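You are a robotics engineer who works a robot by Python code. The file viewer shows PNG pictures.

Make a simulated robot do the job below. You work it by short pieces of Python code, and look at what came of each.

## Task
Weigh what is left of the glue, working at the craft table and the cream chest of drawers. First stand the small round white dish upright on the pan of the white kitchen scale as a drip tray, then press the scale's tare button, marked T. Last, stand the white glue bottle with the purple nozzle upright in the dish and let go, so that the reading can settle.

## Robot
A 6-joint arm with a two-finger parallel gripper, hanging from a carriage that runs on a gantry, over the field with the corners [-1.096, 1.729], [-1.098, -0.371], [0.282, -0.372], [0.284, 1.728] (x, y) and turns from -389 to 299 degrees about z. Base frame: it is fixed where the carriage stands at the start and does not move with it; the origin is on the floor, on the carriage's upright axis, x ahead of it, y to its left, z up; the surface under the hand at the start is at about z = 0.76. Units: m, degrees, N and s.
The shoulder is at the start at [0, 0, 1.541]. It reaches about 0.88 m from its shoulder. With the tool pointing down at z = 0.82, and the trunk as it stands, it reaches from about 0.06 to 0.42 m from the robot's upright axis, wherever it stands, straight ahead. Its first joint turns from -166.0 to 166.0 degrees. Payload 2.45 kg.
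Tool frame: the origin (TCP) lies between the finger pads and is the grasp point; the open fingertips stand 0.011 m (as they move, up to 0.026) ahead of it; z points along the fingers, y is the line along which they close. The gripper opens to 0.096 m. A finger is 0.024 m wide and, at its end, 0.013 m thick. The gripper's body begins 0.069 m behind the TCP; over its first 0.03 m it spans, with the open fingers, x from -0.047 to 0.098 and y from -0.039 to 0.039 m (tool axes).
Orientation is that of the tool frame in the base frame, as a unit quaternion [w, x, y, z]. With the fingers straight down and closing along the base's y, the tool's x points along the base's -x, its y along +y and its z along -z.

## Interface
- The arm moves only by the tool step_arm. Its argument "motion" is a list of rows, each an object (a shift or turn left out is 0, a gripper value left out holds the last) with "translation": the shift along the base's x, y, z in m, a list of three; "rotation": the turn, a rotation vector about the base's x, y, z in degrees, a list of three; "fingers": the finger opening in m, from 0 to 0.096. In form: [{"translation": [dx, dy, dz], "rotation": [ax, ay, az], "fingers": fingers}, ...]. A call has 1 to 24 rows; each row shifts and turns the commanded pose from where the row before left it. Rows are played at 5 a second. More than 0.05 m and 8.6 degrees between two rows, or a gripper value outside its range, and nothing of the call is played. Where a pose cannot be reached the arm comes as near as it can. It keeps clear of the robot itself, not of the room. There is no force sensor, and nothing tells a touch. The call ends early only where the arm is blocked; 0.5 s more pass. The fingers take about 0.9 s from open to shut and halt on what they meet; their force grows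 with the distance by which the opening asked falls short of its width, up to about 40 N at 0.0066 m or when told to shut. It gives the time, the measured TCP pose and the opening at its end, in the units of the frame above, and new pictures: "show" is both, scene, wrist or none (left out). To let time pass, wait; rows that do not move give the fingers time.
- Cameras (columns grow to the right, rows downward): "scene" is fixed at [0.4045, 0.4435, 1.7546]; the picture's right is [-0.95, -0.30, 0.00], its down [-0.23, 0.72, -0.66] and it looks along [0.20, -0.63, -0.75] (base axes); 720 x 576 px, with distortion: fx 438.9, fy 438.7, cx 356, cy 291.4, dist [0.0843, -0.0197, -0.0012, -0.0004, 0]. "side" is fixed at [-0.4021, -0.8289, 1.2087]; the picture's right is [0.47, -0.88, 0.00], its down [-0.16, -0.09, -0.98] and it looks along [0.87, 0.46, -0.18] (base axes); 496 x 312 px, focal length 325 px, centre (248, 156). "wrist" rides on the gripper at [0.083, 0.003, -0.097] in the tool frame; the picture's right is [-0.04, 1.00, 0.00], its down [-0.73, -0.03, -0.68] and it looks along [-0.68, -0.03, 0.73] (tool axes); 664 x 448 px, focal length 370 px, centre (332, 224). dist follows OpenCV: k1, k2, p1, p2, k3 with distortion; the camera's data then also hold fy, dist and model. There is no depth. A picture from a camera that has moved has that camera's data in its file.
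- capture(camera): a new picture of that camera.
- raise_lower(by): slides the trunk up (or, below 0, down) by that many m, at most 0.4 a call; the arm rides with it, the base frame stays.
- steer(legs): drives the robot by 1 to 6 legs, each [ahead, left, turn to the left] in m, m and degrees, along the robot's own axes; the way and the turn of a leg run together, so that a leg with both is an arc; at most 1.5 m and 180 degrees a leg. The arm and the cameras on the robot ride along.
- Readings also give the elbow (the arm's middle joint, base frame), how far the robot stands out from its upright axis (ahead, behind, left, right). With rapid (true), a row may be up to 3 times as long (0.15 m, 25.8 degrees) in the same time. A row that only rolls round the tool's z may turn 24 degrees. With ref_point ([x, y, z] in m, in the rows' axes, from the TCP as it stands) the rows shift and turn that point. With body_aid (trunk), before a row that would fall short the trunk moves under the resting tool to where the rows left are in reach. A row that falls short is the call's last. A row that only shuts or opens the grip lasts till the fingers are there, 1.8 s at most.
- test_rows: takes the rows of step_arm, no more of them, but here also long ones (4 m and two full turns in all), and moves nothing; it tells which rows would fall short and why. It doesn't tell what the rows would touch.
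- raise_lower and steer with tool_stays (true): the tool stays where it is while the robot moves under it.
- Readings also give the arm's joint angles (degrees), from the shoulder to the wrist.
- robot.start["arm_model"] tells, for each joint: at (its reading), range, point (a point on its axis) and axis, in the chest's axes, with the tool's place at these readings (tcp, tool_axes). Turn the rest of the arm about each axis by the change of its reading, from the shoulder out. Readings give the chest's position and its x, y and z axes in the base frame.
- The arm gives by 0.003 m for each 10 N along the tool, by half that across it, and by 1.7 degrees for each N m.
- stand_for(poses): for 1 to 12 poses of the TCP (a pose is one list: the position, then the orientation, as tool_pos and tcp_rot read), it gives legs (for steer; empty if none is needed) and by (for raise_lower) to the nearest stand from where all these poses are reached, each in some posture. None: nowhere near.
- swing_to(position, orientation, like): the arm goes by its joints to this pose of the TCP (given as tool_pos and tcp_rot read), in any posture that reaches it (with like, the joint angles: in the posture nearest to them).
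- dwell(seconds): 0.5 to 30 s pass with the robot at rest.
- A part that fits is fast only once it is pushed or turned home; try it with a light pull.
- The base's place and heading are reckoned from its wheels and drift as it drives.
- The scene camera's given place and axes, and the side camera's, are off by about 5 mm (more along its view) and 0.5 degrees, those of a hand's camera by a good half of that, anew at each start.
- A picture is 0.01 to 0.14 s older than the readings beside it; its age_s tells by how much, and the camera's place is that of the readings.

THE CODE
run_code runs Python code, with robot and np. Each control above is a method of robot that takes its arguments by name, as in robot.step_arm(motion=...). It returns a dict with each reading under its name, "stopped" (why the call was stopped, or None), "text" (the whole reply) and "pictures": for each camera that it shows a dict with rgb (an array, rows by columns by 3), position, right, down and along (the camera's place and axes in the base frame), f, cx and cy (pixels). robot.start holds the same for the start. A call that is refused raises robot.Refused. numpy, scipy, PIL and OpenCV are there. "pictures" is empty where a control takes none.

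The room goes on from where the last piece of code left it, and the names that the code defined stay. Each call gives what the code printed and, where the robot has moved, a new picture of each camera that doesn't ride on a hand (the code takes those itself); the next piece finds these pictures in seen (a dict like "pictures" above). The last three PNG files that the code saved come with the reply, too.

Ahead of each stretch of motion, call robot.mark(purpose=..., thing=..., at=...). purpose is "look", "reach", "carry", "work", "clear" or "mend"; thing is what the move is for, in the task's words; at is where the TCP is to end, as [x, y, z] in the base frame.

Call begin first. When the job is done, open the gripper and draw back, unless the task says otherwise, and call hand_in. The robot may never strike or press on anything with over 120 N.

Request:
begin()

```text
The code runs in /workdir/runs/start0.
time_s: 0.0
tool_pos: [0.5253, -0.0539, 1.1179]
tcp_rot: [0.0, 0.0, 1.0, -0.001]
gripper_width: 0.0957
joint angles: [5.8, 34.4, 0.0, 75.7, 0.0, -110.1, -5.9]
elbow: [0.2289, -0.0206, 1.2702]
trunk travel left (down, up): [-0.575, 0.027]
robot x, y, heading: [0.0023, -0.0008, 0.1]
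stands out: [0.572, 0.094, 0.094, 0.127]
chest position: [-0.0007, 0.0005, 1.5401]
chest axes: [[1.0, 0.0, 0.0], [0.0, 1.0, 0.0], [0.0, 0.0, 1.0]]
at 0 s; pictures: scene, side
```

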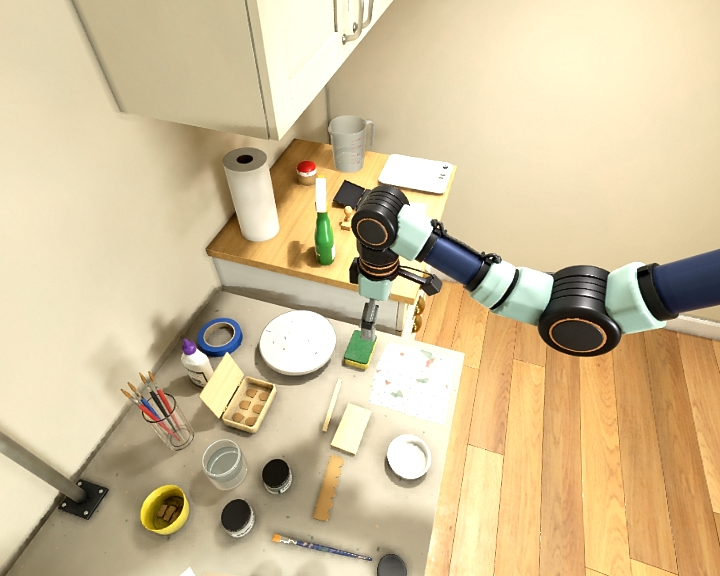

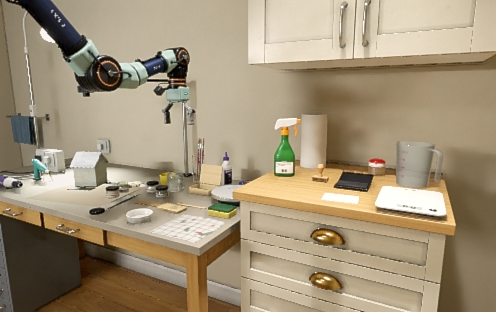

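```python
import numpy as np, cv2, json
from PIL import Image
print({k:v for k,v in robot.start.items() if k not in('pictures',)})
for k,p in robot.start['pictures'].items():
    print(k,{a:(b if a!='rgb' else b.shape) for a,b in p.items()})
w=robot.capture(camera='wrist')
print(w.keys())
p=w['pictures']['wrist']
print({a:(b if a!='rgb' else b.shape) for a,b in p.items()})
Image.fromarray(p['rgb']).save('w0.png')
S0=robot.start['pictures']['scene'];D0=robot.start['pictures']['side'];W0=p
Image.fromarray(S0['rgb']).resize((1440,1152),Image.LANCZOS).save('s0.png')
Image.fromarray(D0['rgb']).resize((1488,936),Image.LANCZOS).save('d0.png')
```

```text
{'stopped': None, 'text': 'time_s: 0.0\ntool_pos: [0.5253, -0.0539, 1.1179]\ntcp_rot: [0.0, 0.0, 1.0, -0.001]\ngripper_width: 0.0957\njoint angles: [5.8, 34.4, 0.0, 75.7, 0.0, -110.1, -5.9]\nelbow: [0.2289, -0.0206, 1.2702]\ntrunk travel left (down, up): [-0.575, 0.027]\nrobot x, y, heading: [0.0023, -0.0008, 0.1]\nstands out: [0.572, 0.094, 0.094, 0.127]\nchest position: [-0.0007, 0.0005, 1.5401]\nchest axes: [[1.0, 0.0, 0.0], [0.0, 1.0, 0.0], [0.0, 0.0, 1.0]]', 'time_s': 0.0, 'tool_pos': [0.5253, -0.0539, 1.1179], 'tcp_rot': [0.0, 0.0, 1.0, -0.001], 'gripper_width': 0.0957, 'joint angles': [5.8, 34.4, 0.0, 75.7, 0.0, -110.1, -5.9], 'elbow': [0.2289, -0.0206, 1.2702], 'trunk travel left (down, up)': [-0.575, 0.027], 'robot x, y, heading': [0.0023, -0.0008, 0.1], 'stands out': [0.572, 0.094, 0.094, 0.127], 'chest position': [-0.0007, 0.0005, 1.5401], 'chest axes': [[1.0, 0.0, 0.0], [0.0, 1.0, 0.0], [0.0, 0.0, 1.0]], 'arm_model': {'at': [5.81, 34.41, 0.0, 75.67, -0.02, -110.08, -5.87], 'range': [[-164.0, 164.0], [-66.0, 124.0], [0.0, 0.0], [2.0, 147.0], [-164.0, 164.0], [-115.0, 55.0], [-172.0, 172.0]], 'point': [[0.0, 0.0, 0.1009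], [0.0, 0.0, 0.0], [0.0597, -0.0061, -0.0876], [0.2289, -0.0233, -0.2714], [0.3323, -0.0338, -0.2723], [0.5254, -0.0535, -0.2013], [0.5255, -0.0535, -0.2713]], 'axis': [[0.0, 0.0, -1.0], [-0.1013, -0.9949, 0.0], [0.0, 0.0, 0.0], [-0.1013, -0.9949, 0.0], [0.9344, -0.0951, 0.3433], [-0.1014, -0.9948, 0.0003], [0.0, -0.0003, -1.0]], 'slides': [False, False, False, False, False, False, False], 'tcp': [0.5255, -0.0536, -0.4229], 'tool_axes': [[-1.0, -0.0009, 0.0], [-0.0009, 1.0, -0.0003], [0.0, -0.0003, -1.0]]}}
scene {'position': array([0.4045, 0.4435, 1.7546]), 'right': array([-0.9524, -0.3049,  0.    ]), 'down': array([-0.23  ,  0.7184, -0.6565]), 'along': array([ 0.2002, -0.6252, -0.7544]), 'f': 438.9, 'cx': 356.0, 'cy': 291.4, 'fy': 438.7, 'dist': array([ 0.0843, -0.0197, -0.0012, -0.0004,  0.    ]), 'model': 'radial', 'age_s': 0.092, 'rgb': (576, 720, 3)}
wrist {'position': array([ 0.4416, -0.0501,  1.216 ]), 'right': array([ 3.670e-02,  9.993e-01, -5.000e-04]), 'down': array([ 0.7339, -0.0266,  0.6787]), 'along': array([ 0.6783, -0.0253, -0.7345]), 'f': 369.5, 'cx': 332.0, 'cy': 224.0, 'age_s': 0.086, 'rgb': (448, 664, 3)}
side {'position': array([-0.4021, -0.8289,  1.2087]), 'right': array([ 0.4694, -0.883 ,  0.    ]), 'down': array([-0.1605, -0.0853, -0.9833]), 'along': array([ 0.8683,  0.4616, -0.1818]), 'f': 325.2, 'cx': 248.0, 'cy': 156.0, 'age_s': 0.096, 'rgb': (312, 496, 3)}
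dict_keys(['stopped', 'text', 'taken', 'pictures'])
{'position': array([ 0.4416, -0.0501,  1.216 ]), 'right': array([ 3.670e-02,  9.993e-01, -5.000e-04]), 'down': array([ 0.7339, -0.0266,  0.6787]), 'along': array([ 0.6783, -0.0253, -0.7345]), 'f': 369.5, 'cx': 332.0, 'cy': 224.0, 'age_s': 0.086, 'rgb': (448, 664, 3)}
at 0 s; pictures: w0.png, s0.png, d0.png
```

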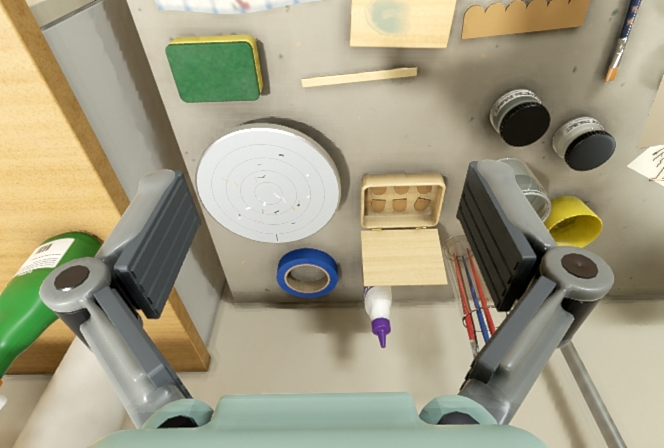

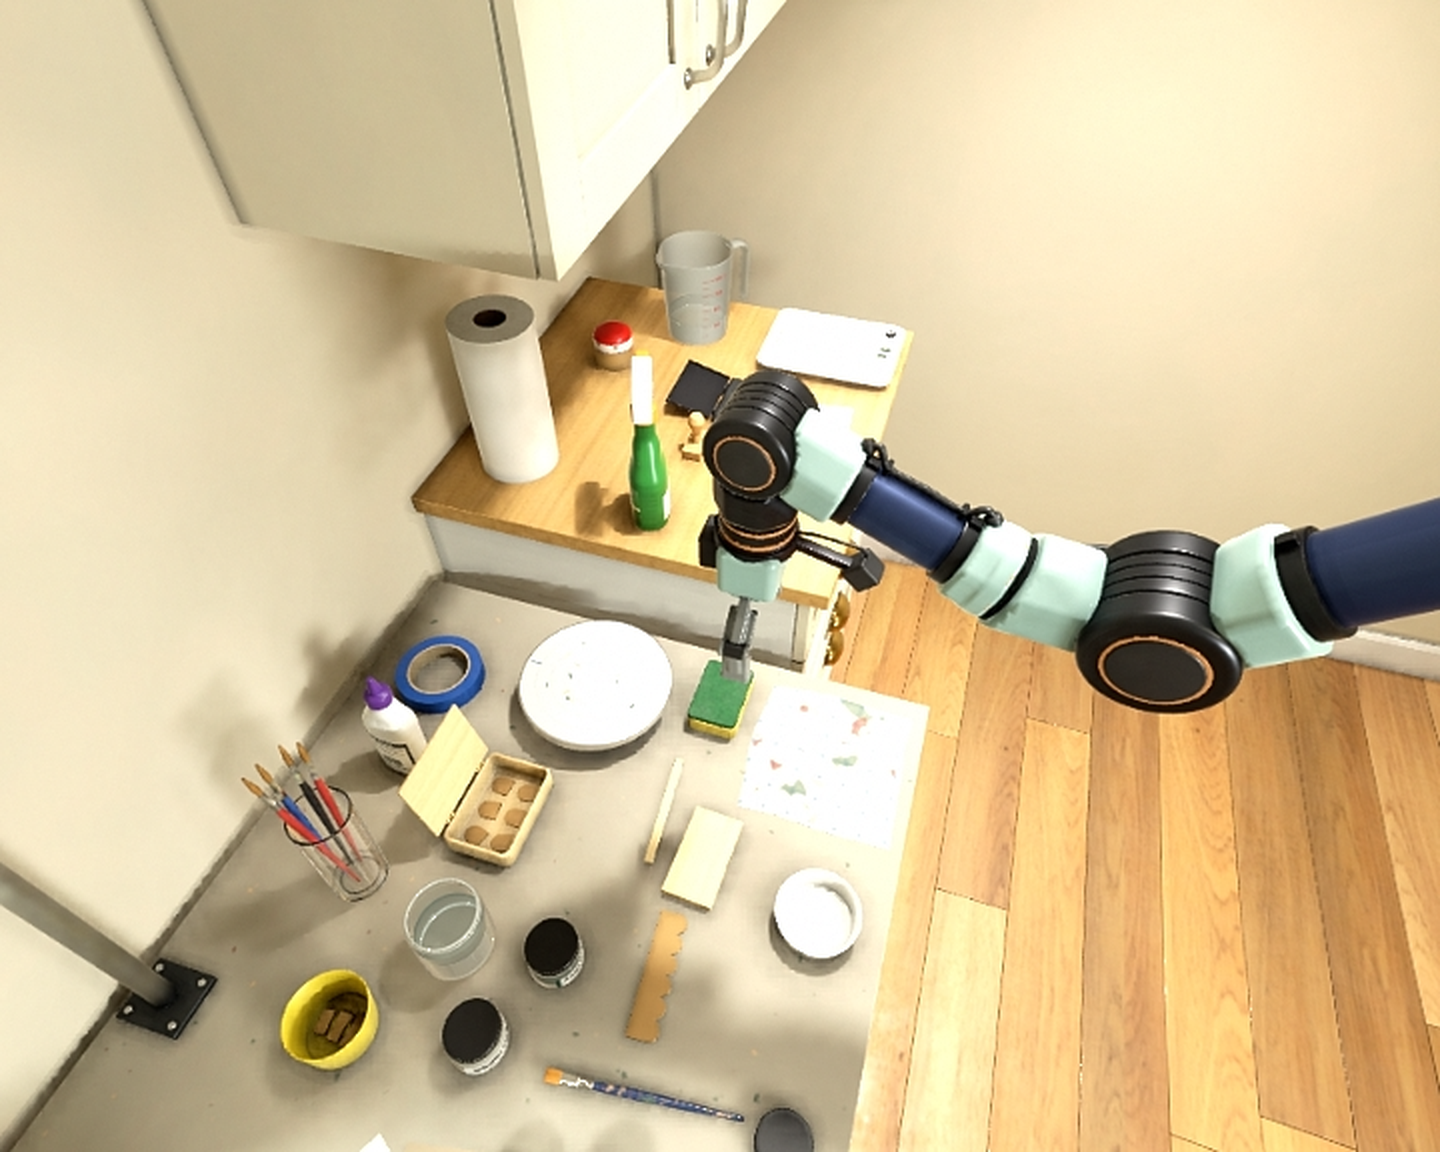

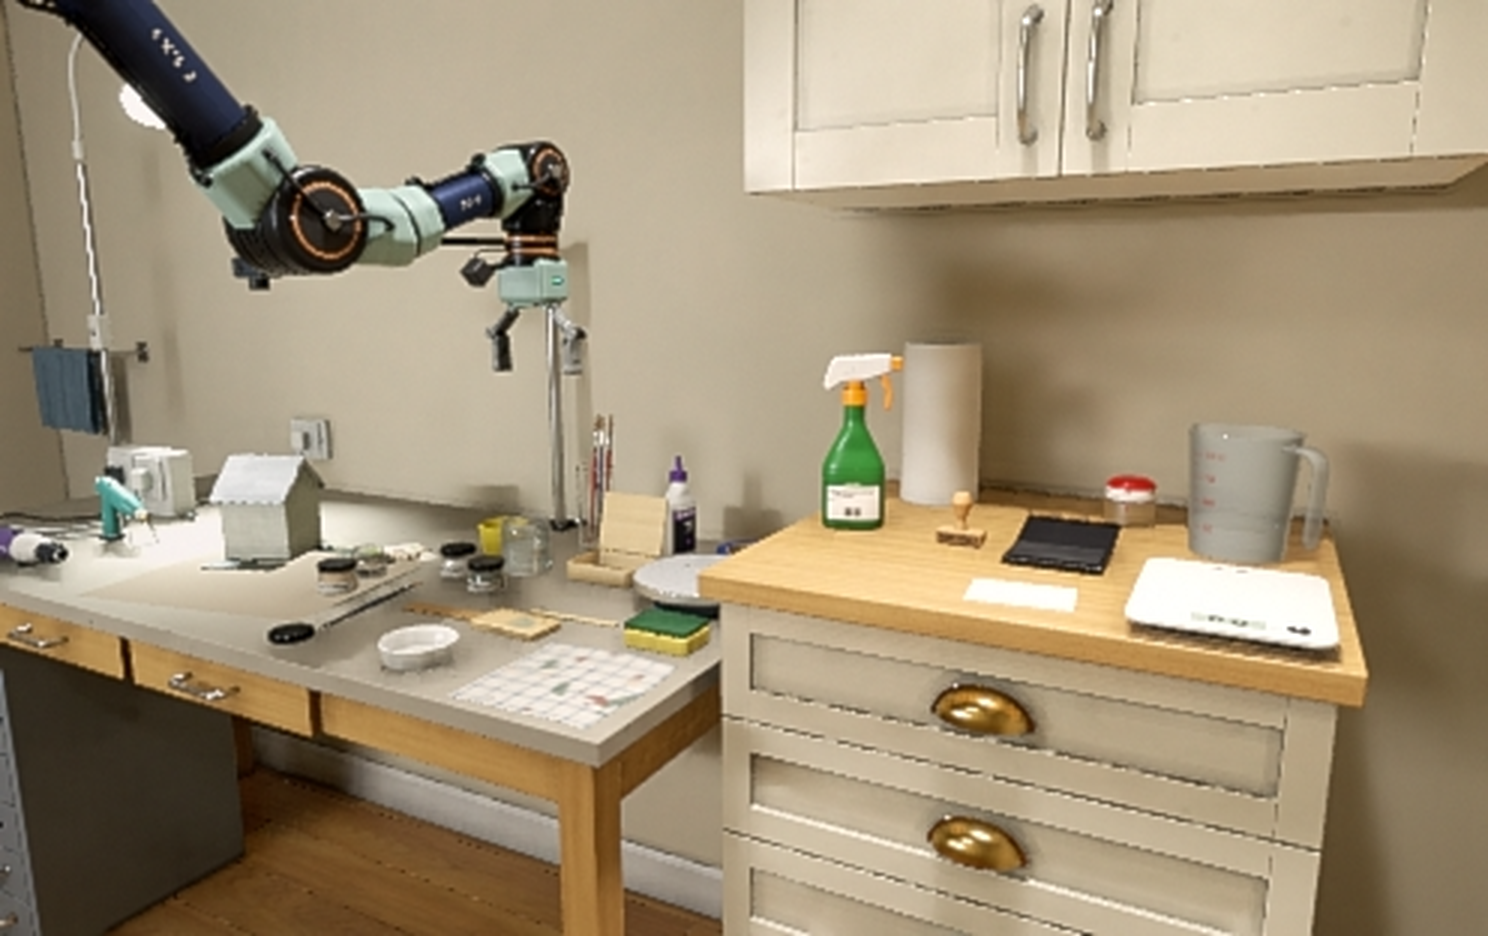

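```python
def ray(c,u,v):
    if 'dist' in c and c.get('dist') is not None:
        K=np.array([[c['f'],0,c['cx']],[0,c.get('fy',c['f']),c['cy']],[0,0,1]])
        xy=cv2.undistortPoints(np.array([[[u,v]]],float),K,np.array(c['dist'],float))[0,0]
    else: xy=np.array([(u-c['cx'])/c['f'],(v-c['cy'])/c['f']])
    d=np.array(c['along'])+xy[0]*np.array(c['right'])+xy[1]*np.array(c['down'])
    return np.array(c['position'],float),d/np.linalg.norm(d)
def proj(c,P):
    P=np.atleast_2d(np.array(P,float))-np.array(c['position'])
    X=np.stack([P@np.array(c['right']),P@np.array(c['down']),P@np.array(c['along'])],1)
    x=X[:,0]/X[:,2];y=X[:,1]/X[:,2]
    if 'dist' in c and c.get('dist') is not None:
        k1,k2,p1,p2,k3=c['dist'];r2=x*x+y*y;k=1+k1*r2+k2*r2**2+k3*r2**3
        x,y=x*k+2*p1*x*y+p2*(r2+2*x*x),y*k+p1*(r2+2*y*y)+2*p2*x*y
    return np.stack([c['cx']+c['f']*x,c['cy']+c.get('fy',c['f'])*y],1)
def atz(c,u,v,z):
    o,d=ray(c,u,v);return o+d*(z-o[2])/d[2]
def tri(*obs):
    A=np.zeros((3,3));b=np.zeros(3);R=[]
    for c,u,v in obs:
        o,d=ray(c,u,v);M=np.eye(3)-np.outer(d,d);A+=M;b+=M@o;R.append((o,M))
    P=np.linalg.solve(A,b)
    return P.round(4),[round(float(np.linalg.norm(M@(P-o))),4) for o,M in R]
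def crop(c,x0,y0,x1,y1,s,name,step=10,marks=None):
    im=cv2.resize(c['rgb'][y0:y1,x0:x1],None,fx=s,fy=s,interpolation=cv2.INTER_CUBIC).copy()
    for x in range((x0//step+1)*step,x1,step):
        X=int((x-x0+.5)*s);cv2.line(im,(X,0),(X,8),(255,0,0),1);cv2.putText(im,str(x),(X-12,20),0,.38,(255,0,0),1)
    for y in range((y0//step+1)*step,y1,step):
        Y=int((y-y0+.5)*s);cv2.line(im,(0,Y),(8,Y),(255,0,0),1);cv2.putText(im,str(y),(10,Y+4),0,.38,(255,0,0),1)
    if marks is not None:
        for u,v in marks:
            cv2.circle(im,(int((u-x0+.5)*s),int((v-y0+.5)*s)),2,(0,0,255),-1)
    Image.fromarray(im).save(name)
crop(S0,370,420,450,495,12,'a.png')
crop(D0,110,195,170,235,16,'b.png')
crop(S0,365,140,470,210,12,'c.png')
```

```text
at 0 s; pictures: a.png, b.png, c.png
```

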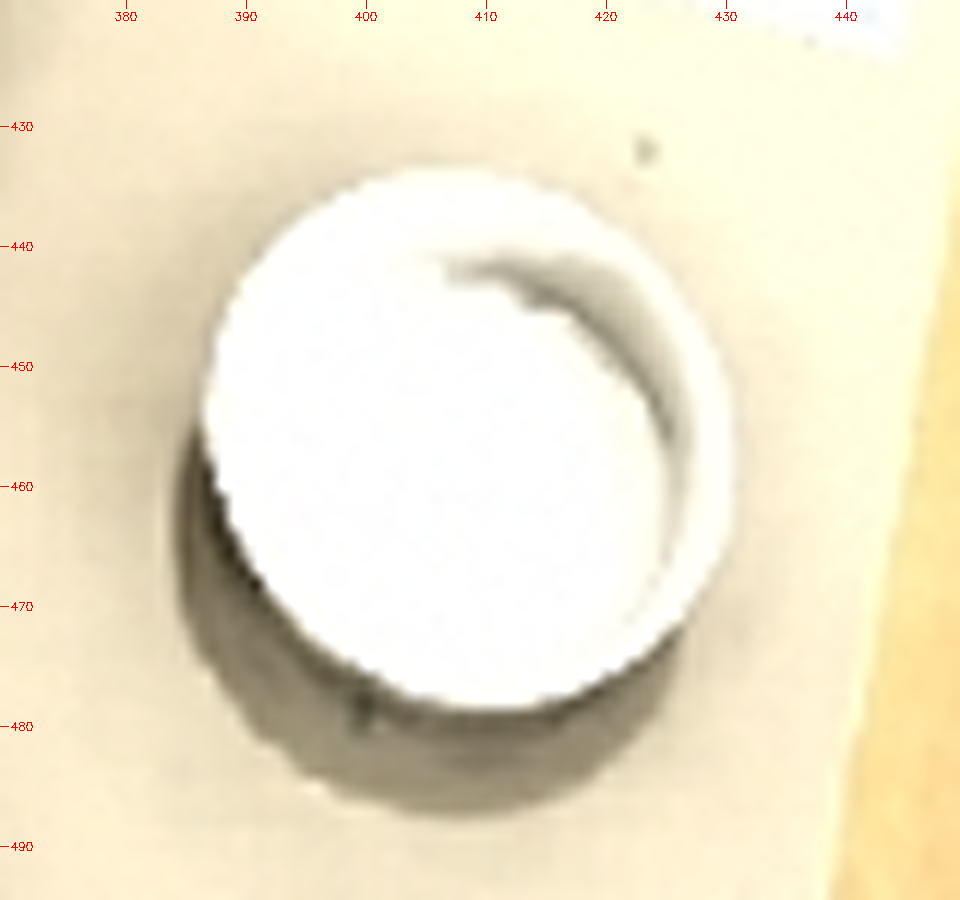

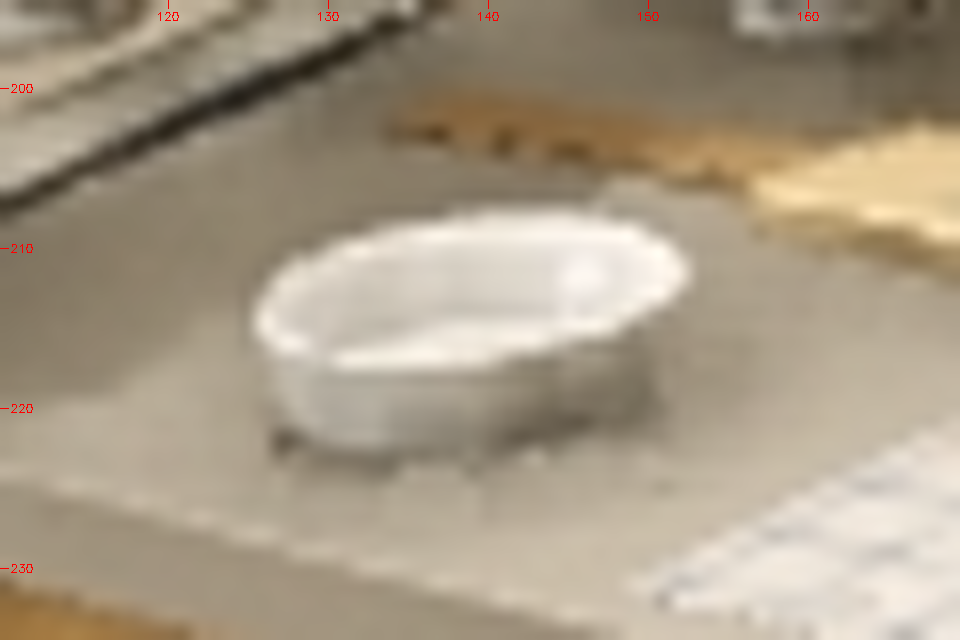

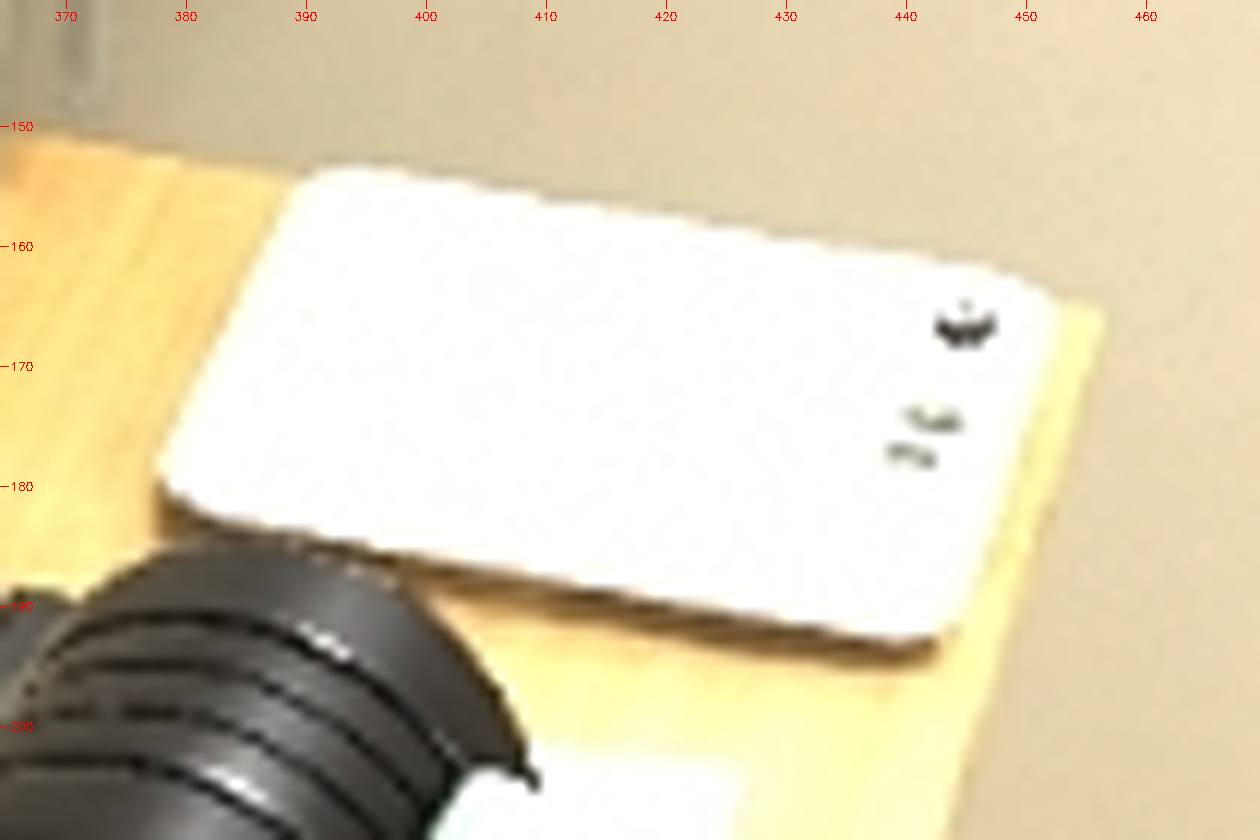

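```python
crop(S0,160,310,290,440,8,'a.png')
crop(D0,180,130,260,210,12,'b.png')
crop(D0,360,130,470,240,10,'c.png')
```

```text
at 0 s; pictures: a.png, b.png, c.png
```

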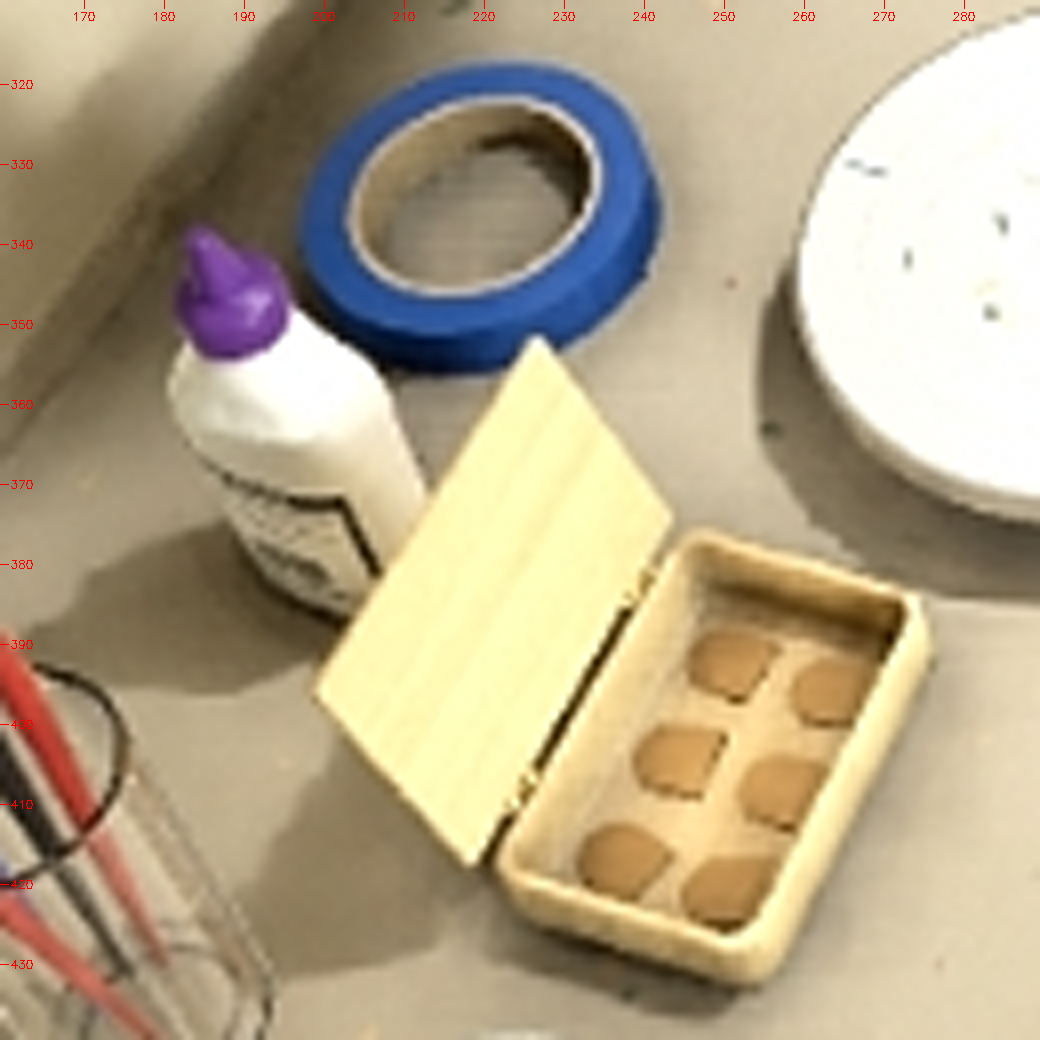

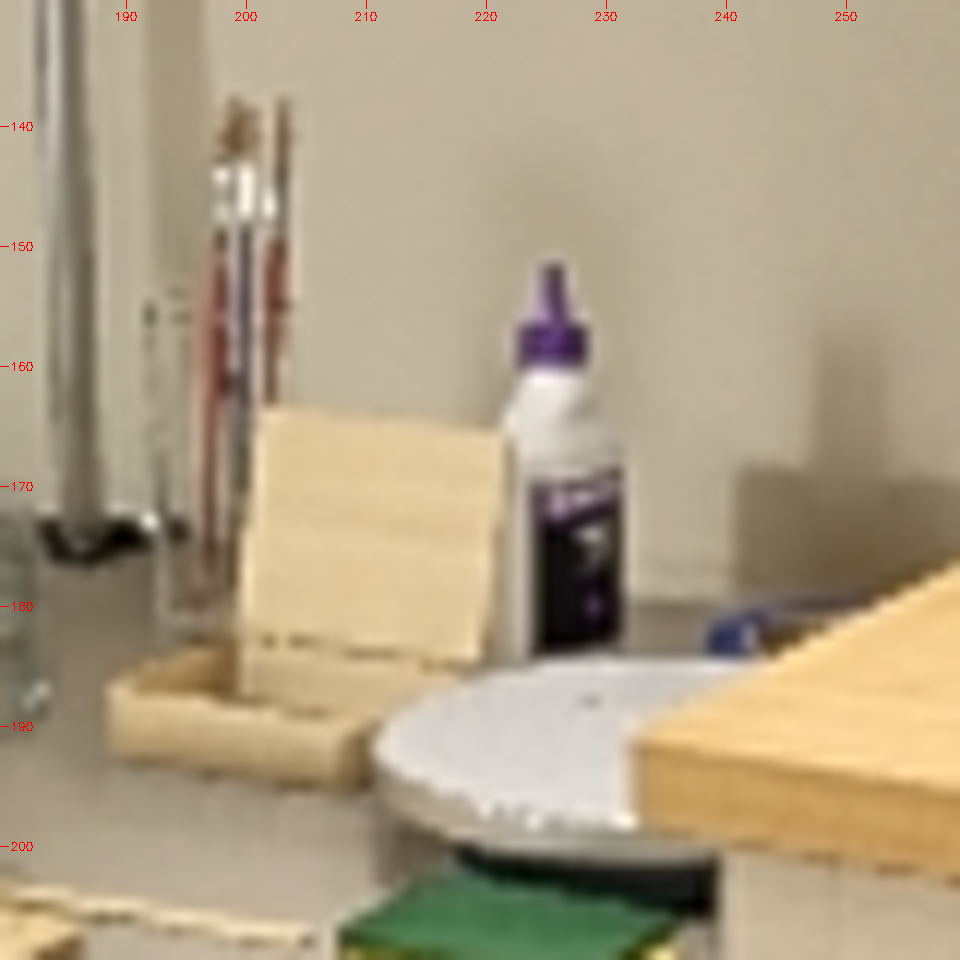

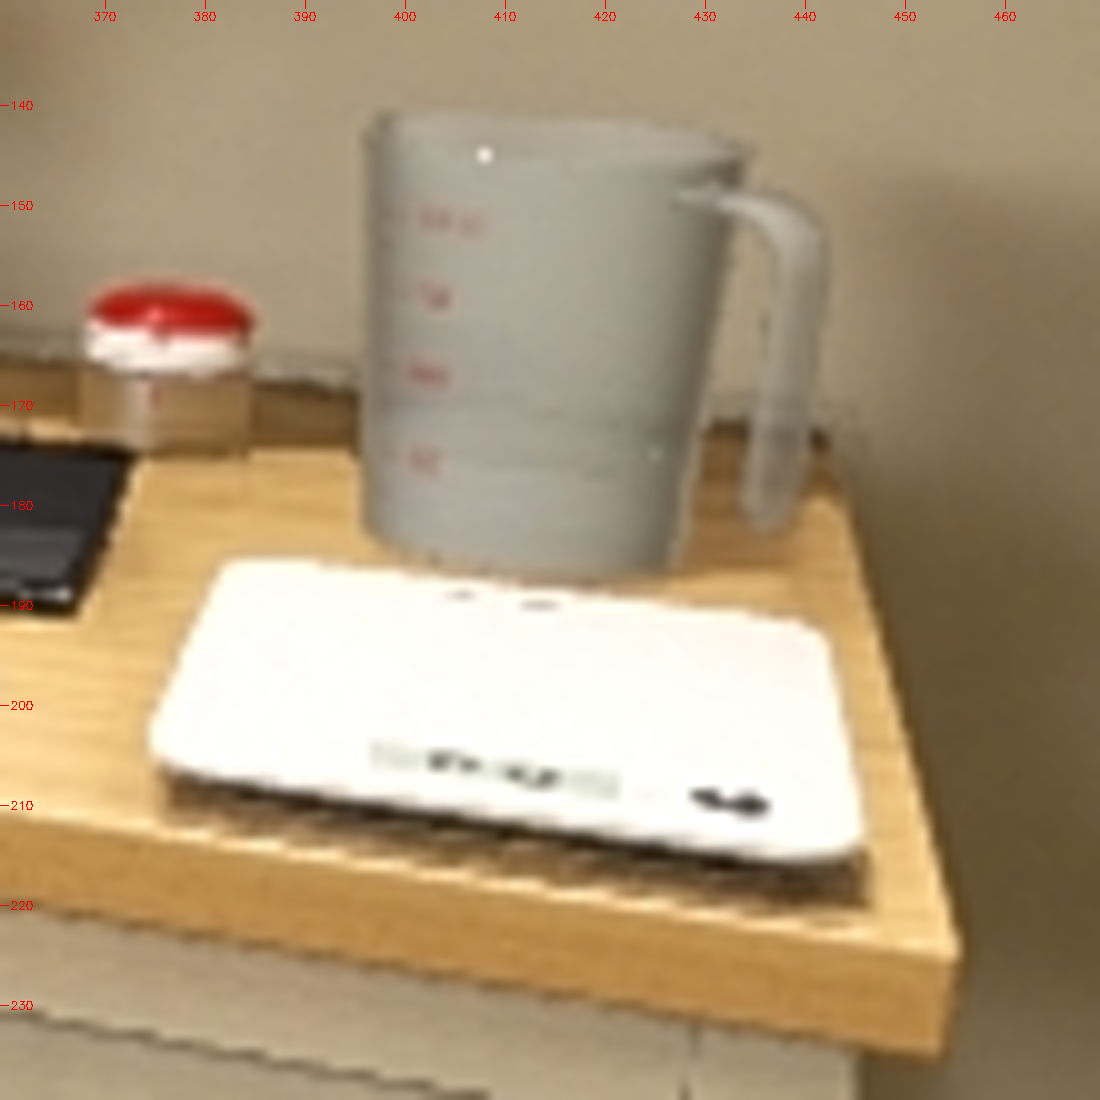

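```python
print('nozzle',tri((S0,184.5,338.5),(D0,225.6,151.5),(W0,383.5,347)))
print('nozzle SD',tri((S0,184.5,338.5),(D0,225.6,151.5)))
print('nozzle SW',tri((S0,184.5,338.5),(W0,383.5,347)))
print('dish rim c',tri((S0,408.7,457.5),(D0,139,212.6)))
print('button',tri((S0,445,166.3),(D0,432.5,209.6)))
print('chest fr corner',tri((S0,456.5,165),(D0,455.5,223.5)))
print('chest fl corner',tri((S0,415,299),(D0,232.5,191.5)))
print('table corner',tri((S0,464.5,353),(D0,199.5,249)))
print('lid corner1',tri((S0,226.5,351.5),(D0,222,165.5),(W0,362,285)))
print('lid corner2',tri((S0,199,396),(D0,201.5,163.3),(W0,447,285)))
print('cupboard corner',tri((S0,277,140),(D0,248,64)))
print('sponge',tri((S0,369,365),(D0,221,210)))
for nm,u,v in [('bl',377,180),('br',389,152),('fr',454,163),('fl',443,194)]:
    print(nm,atz(S0,u,v,0.945))
for nm,u,v in [('bl',382,185),('br',442,191.5),('fr',446.5,216),('fl',373.5,205.5)]:
    print(nm,atz(D0,u,v,0.945))
crop(W0,330,150,510,370,5,'a.png')
```

```text
nozzle (array([0.9452, 0.0114, 0.9377]), [0.0041, 0.0014, 0.0047])
nozzle SD (array([0.9448, 0.014 , 0.9372]), [0.0017, 0.0017])
nozzle SW (array([0.9482, 0.0103, 0.9347]), [0.0041, 0.0041])
dish rim c (array([0.4092, 0.0603, 0.7864]), [0.0049, 0.0049])
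button (array([ 0.5147, -0.8705,  0.9195]), [0.0053, 0.0053])
chest fr corner (array([ 0.4816, -0.9188,  0.9021]), [0.0066, 0.0066])
chest fl corner (array([ 0.4842, -0.2953,  0.8955]), [0.005, 0.005])
table corner (array([ 0.3298, -0.2699,  0.7543]), [0.0049, 0.0049])
lid corner1 (array([ 0.869 , -0.0159,  0.8829]), [0.0058, 0.0027, 0.0068])
lid corner2 (array([0.8706, 0.1045, 0.8827]), [0.005, 0.0016, 0.0058])
cupboard corner (array([ 0.7627, -0.2092,  1.3308]), [0.0009, 0.0009])
sponge (array([ 0.5752, -0.1672,  0.7688]), [0.0269, 0.0269])
bl [ 0.69728476 -0.68545353  0.945     ]
br [ 0.70243953 -0.84822044  0.945     ]
fr [ 0.48539115 -0.84771444  0.945     ]
fl [ 0.48874554 -0.67624987  0.945     ]
bl [ 0.62281466 -0.74068626  0.945     ]
br [ 0.62920688 -0.89681814  0.945     ]
fr [ 0.41480528 -0.89650236  0.945     ]
fl [ 0.41334569 -0.74309918  0.945     ]
at 0 s; pictures: a.png
```

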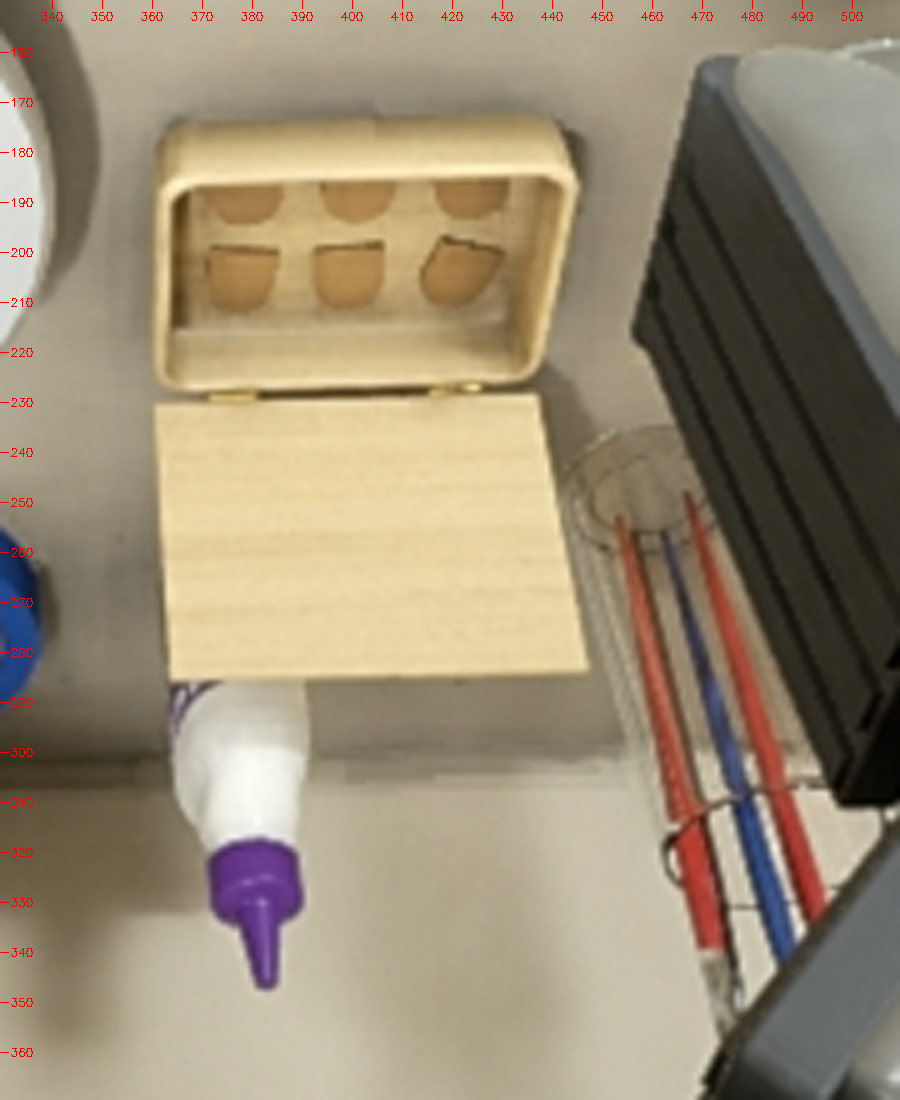

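```python
crop(S0,300,320,480,530,6,'a.png')
crop(D0,125,185,250,260,10,'b.png')
crop(W0,150,0,650,130,3,'c.png',step=20)
```

```text
at 0 s; pictures: a.png, b.png, c.png
```

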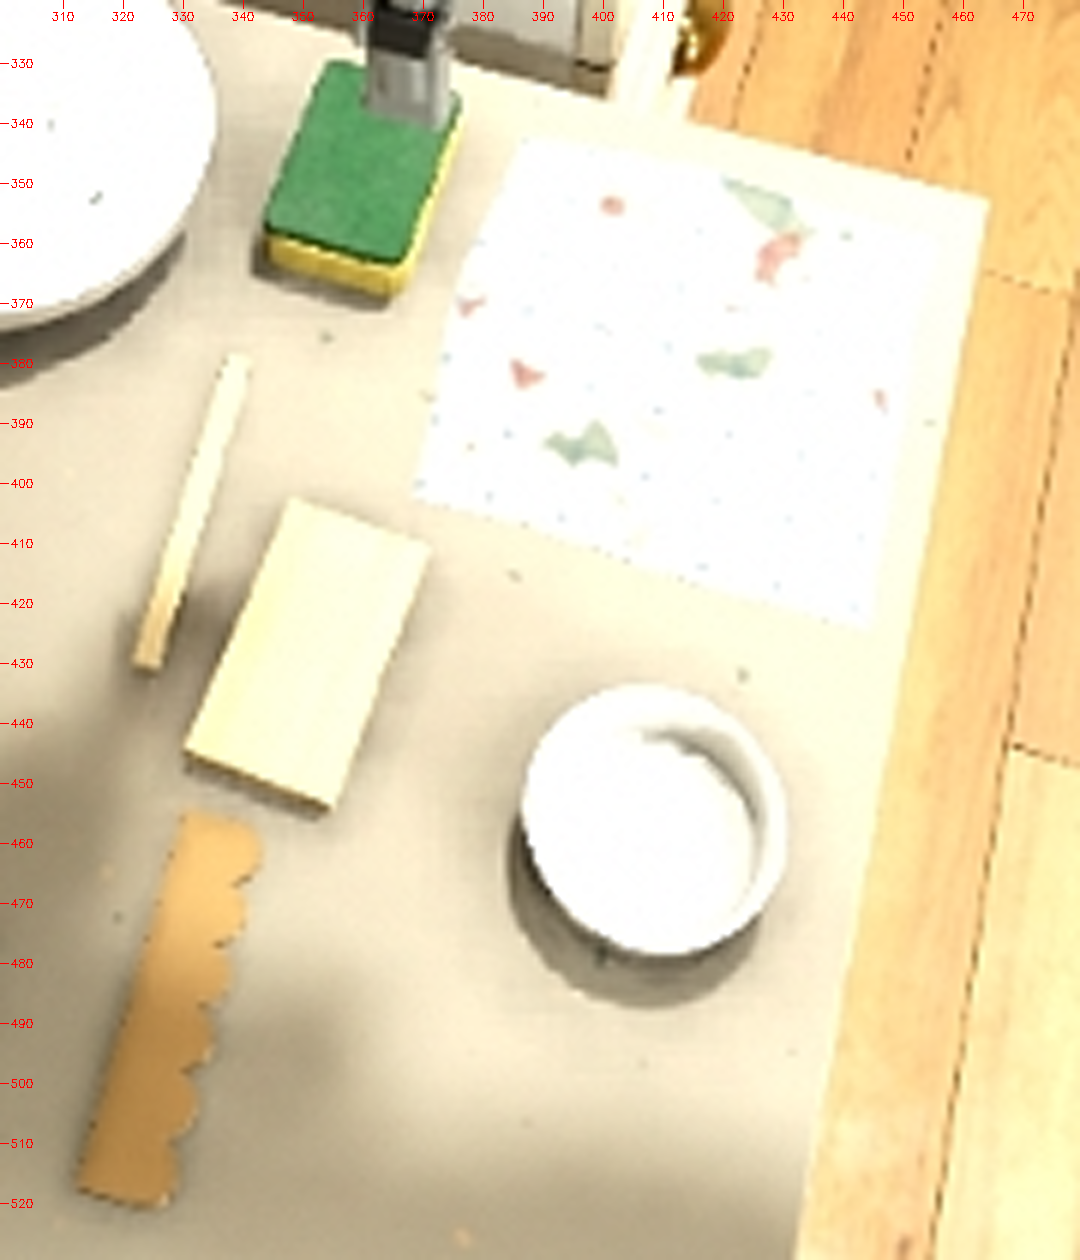

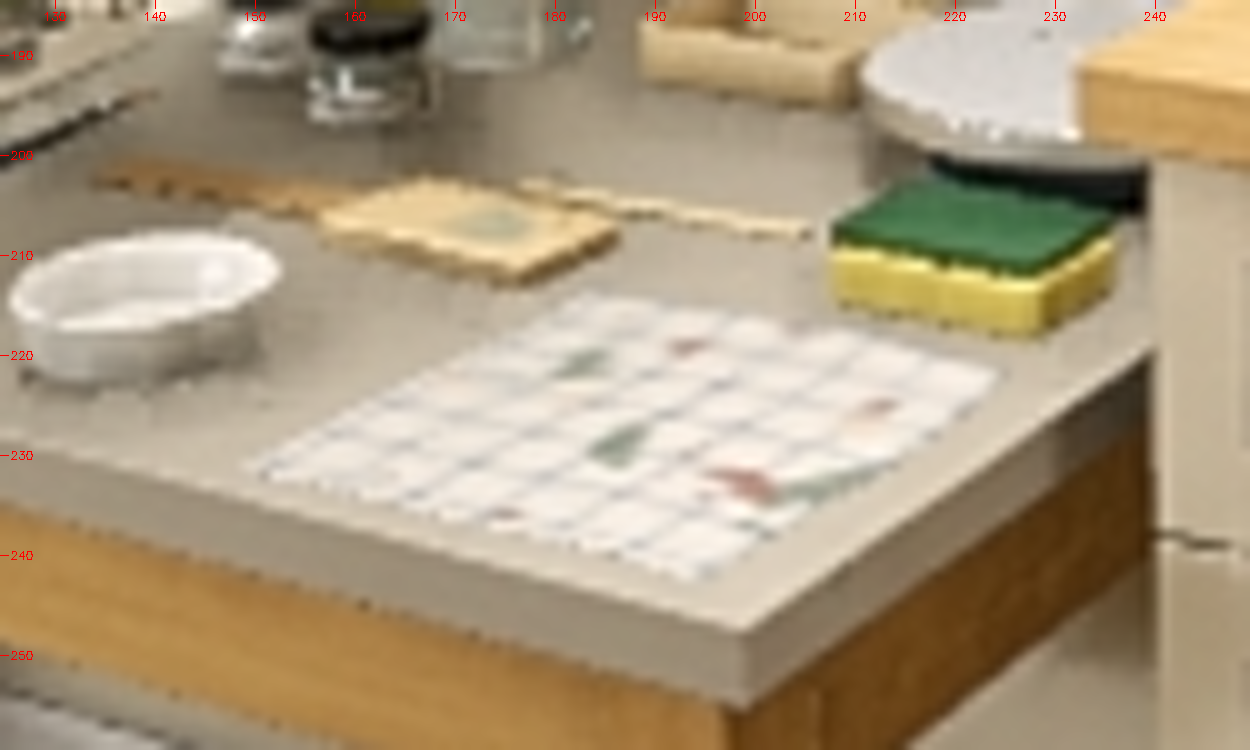

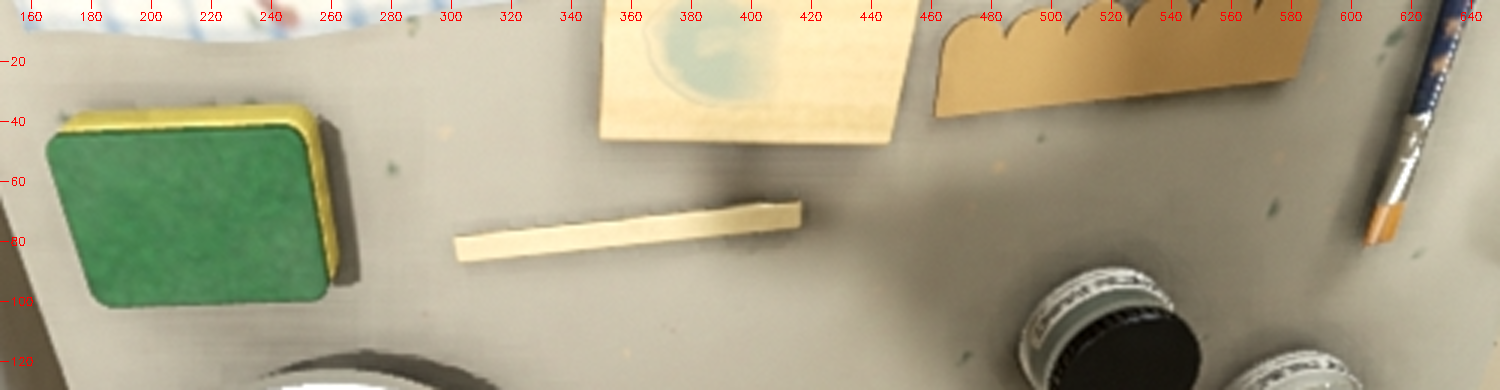

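```python
from scipy.optimize import least_squares
from scipy.spatial.transform import Rotation as Rot
def adj(c,x):
    d=dict(c);R=Rot.from_rotvec(x[3:6]).as_matrix()
    d['position']=np.array(c['position'])+x[:3]
    for k in('right','down','along'): d[k]=R@np.array(c[k])
    return d
# name: obs dict, on-table flag
L={
'noz':({'S':(184.5,338.5),'D':(225.6,151.5),'W':(383.3,347)},None),
'lid1':({'S':(226.5,351.5),'D':(222,165.5),'W':(363.5,285.5)},None),
'lid2':({'S':(199,396),'D':(201.5,163.3),'W':(447.3,284)},None),
'button':({'S':(445,166.3),'D':(432.5,209.6)},None),
'chfr':({'S':(456.5,165),'D':(455.5,223.5)},None),
'tabc':({'S':(464.5,353),'D':(199.3,247.5)},0),
'cup':({'S':(277,140),'D':(248,64)},None),
'red1':({'S':(401.6,353.7),'D':(211.7,225.2)},0.001),
'red2':({'S':(387,382),'D':(193,219.2)},0.001),
'red3':({'S':(446.3,386),'D':(175,236)},0.001),
'nap':({'S':(445,425),'D':(149,231.5)},0.001),
'pl1':({'S':(348.3,402.3),'D':(186.5,207),'W':(349.5,46.3)},None),
'pl2':({'S':(330,444.3),'D':(166.5,202),'W':(446,47.5)},None),
'st1':({'S':(339,378.5),'D':(205,207.7),'W':(301.5,82.7)},None),
'st2':({'S':(324,430.5),'W':(416.7,71)},None),
'sp1':({'S':(353.9,375.6),'W':(280.4,56)},0),
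'sp2':({'S':(319,472.3),'W':(496.7,45.5)},0),
'ru1':({'S':(330,455),'W':(461.5,38.7)},0.002),
'ru2':({'S':(312.3,517.5),'W':(581,25.7)},0.002),
'sp3':({'S':(399.8,478.7),'D':(127.2,222.1)},0),
}
cams={'S':S0,'D':D0,'W':W0}
def bundle(L,cams,pri):
    ck=list(cams);names=list(L)
    P0=[tri(*[(cams[k],*uv) for k,uv in L[n][0].items()])[0] for n in names]
    x0=np.r_[np.zeros(6*len(ck)),np.ravel(P0),0.76]
    def f(x):
        C={k:adj(cams[k],x[6*i:6*i+6]) for i,k in enumerate(ck)};P=x[6*len(ck):-1].reshape(-1,3);r=[]
        for n,p in zip(names,P):
            for k,uv in L[n][0].items(): r+=list((proj(C[k],p)[0]-uv)/0.6)
            if L[n][1] is not None: r.append((p[2]-x[-1]-L[n][1])/0.001)
        for i,k in enumerate(ck): r+=list(x[6*i:6*i+3]/pri[k][0])+list(x[6*i+3:6*i+6]/np.radians(pri[k][1]))
        r.append((x[-1]-0.76)/0.004)
        return np.array(r)
    s=least_squares(f,x0,loss='soft_l1');x=s.x
    C={k:adj(cams[k],x[6*i:6*i+6]) for i,k in enumerate(ck)};P=dict(zip(names,x[6*len(ck):-1].reshape(-1,3)))
    for i,k in enumerate(ck): print(k,x[6*i:6*i+3].round(4),np.degrees(x[6*i+3:6*i+6]).round(2))
    print('table',x[-1],'cost',s.cost)
    for n in names: print(n,P[n].round(4),{k:(proj(C[k],P[n])[0]-uv).round(1).tolist() for k,uv in L[n][0].items()})
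    return C,P,{k:x[6*i:6*i+6] for i,k in enumerate(ck)},x[-1]
C,P,X,zt=bundle(L,cams,{'S':(.005,.4),'D':(.005,.4),'W':(.002,.25)})
print(tri((C['S'],408.7,457.5),(C['D'],139,212.6)))
def circ(c,r,z,n=60):
    a=np.linspace(0,2*np.pi,n,endpoint=False);return np.stack([c[0]+r*np.cos(a),c[1]+r*np.sin(a),np.full(n,z)],1)
cc=tri((C['S'],408.7,457.5),(C['D'],139,212.6))[0]
pts=np.r_[circ(cc,.047,cc[2]),circ(cc,.041,zt)]
crop(S0,370,420,450,495,12,'a.png',marks=proj(C['S'],pts))
crop(D0,110,195,170,235,16,'b.png',marks=proj(C['D'],pts))
```

```text
S [ 0.0007 -0.0038  0.    ] [-0.33 -0.03  0.17]
D [-0.0027 -0.0009 -0.    ] [ 0.15  0.08 -0.25]
W [ 0.0003  0.0007 -0.0004] [0.   0.02 0.09]
table 0.7619485638724207 cost 20.114884702658788
noz [0.9465 0.0081 0.9386] {'S': [-0.0, 0.1], 'D': [-0.2, -0.1], 'W': [-0.1, 0.0]}
lid1 [ 0.871  -0.0189  0.8833] {'S': [0.0, -0.3], 'D': [0.1, 0.3], 'W': [0.2, -0.0]}
lid2 [0.87   0.1009 0.8844] {'S': [-0.2, -0.3], 'D': [-0.3, -0.0], 'W': [0.0, -0.2]}
button [ 0.5184 -0.8779  0.9209] {'S': [0.0, 0.2], 'D': [0.1, -0.1]}
chfr [ 0.4856 -0.9268  0.9037] {'S': [-0.0, -0.2], 'D': [-0.1, 0.1]}
tabc [ 0.3306 -0.2746  0.7617] {'S': [-0.1, -0.5], 'D': [-0.6, 0.0]}
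cup [ 0.7661 -0.2152  1.3331] {'S': [-0.0, 0.2], 'D': [0.2, -0.3]}
red1 [ 0.4882 -0.2166  0.7632] {'S': [0.0, 0.3], 'D': [0.4, 0.1]}
red2 [ 0.5032 -0.1232  0.7631] {'S': [0.0, 0.1], 'D': [0.2, 0.1]}
red3 [ 0.3589 -0.1594  0.763 ] {'S': [-0.0, -0.0], 'D': [-0.1, 0.1]}
nap [ 0.3447 -0.0573  0.763 ] {'S': [-0.2, -0.3], 'D': [-0.8, 0.2]}
pl1 [ 0.5776 -0.0348  0.774 ] {'S': [-0.3, 0.1], 'D': [0.1, -0.2], 'W': [-0.0, -0.1]}
pl2 [0.5831 0.0743 0.7738] {'S': [0.3, -0.1], 'D': [-0.0, 0.4], 'W': [0.1, 0.2]}
st1 [ 0.6205 -0.0934  0.766 ] {'S': [0.5, 0.3], 'D': [-0.0, 0.1], 'W': [-0.0, 0.2]}
st2 [0.6104 0.0458 0.7668] {'S': [-0.3, -0.2], 'W': [0.0, -0.2]}
sp1 [ 0.5893 -0.1156  0.762 ] {'S': [-0.1, 0.0], 'W': [-0.0, -0.0]}
sp2 [0.5867 0.1356 0.762 ] {'S': [0.3, 0.2], 'W': [-0.1, 0.1]}
ru1 [0.5772 0.0931 0.7638] {'S': [0.1, -0.2], 'W': [0.1, 0.0]}
ru2 [0.5681 0.2227 0.7641] {'S': [-0.2, 0.1], 'W': [-0.1, -0.1]}
sp3 [0.415  0.094  0.7616] {'S': [0.3, 0.3], 'D': [4.7, -4.5]}
(array([0.4096, 0.0529, 0.7892]), [0.0023, 0.0023])
at 0 s; pictures: a.png, b.png
```

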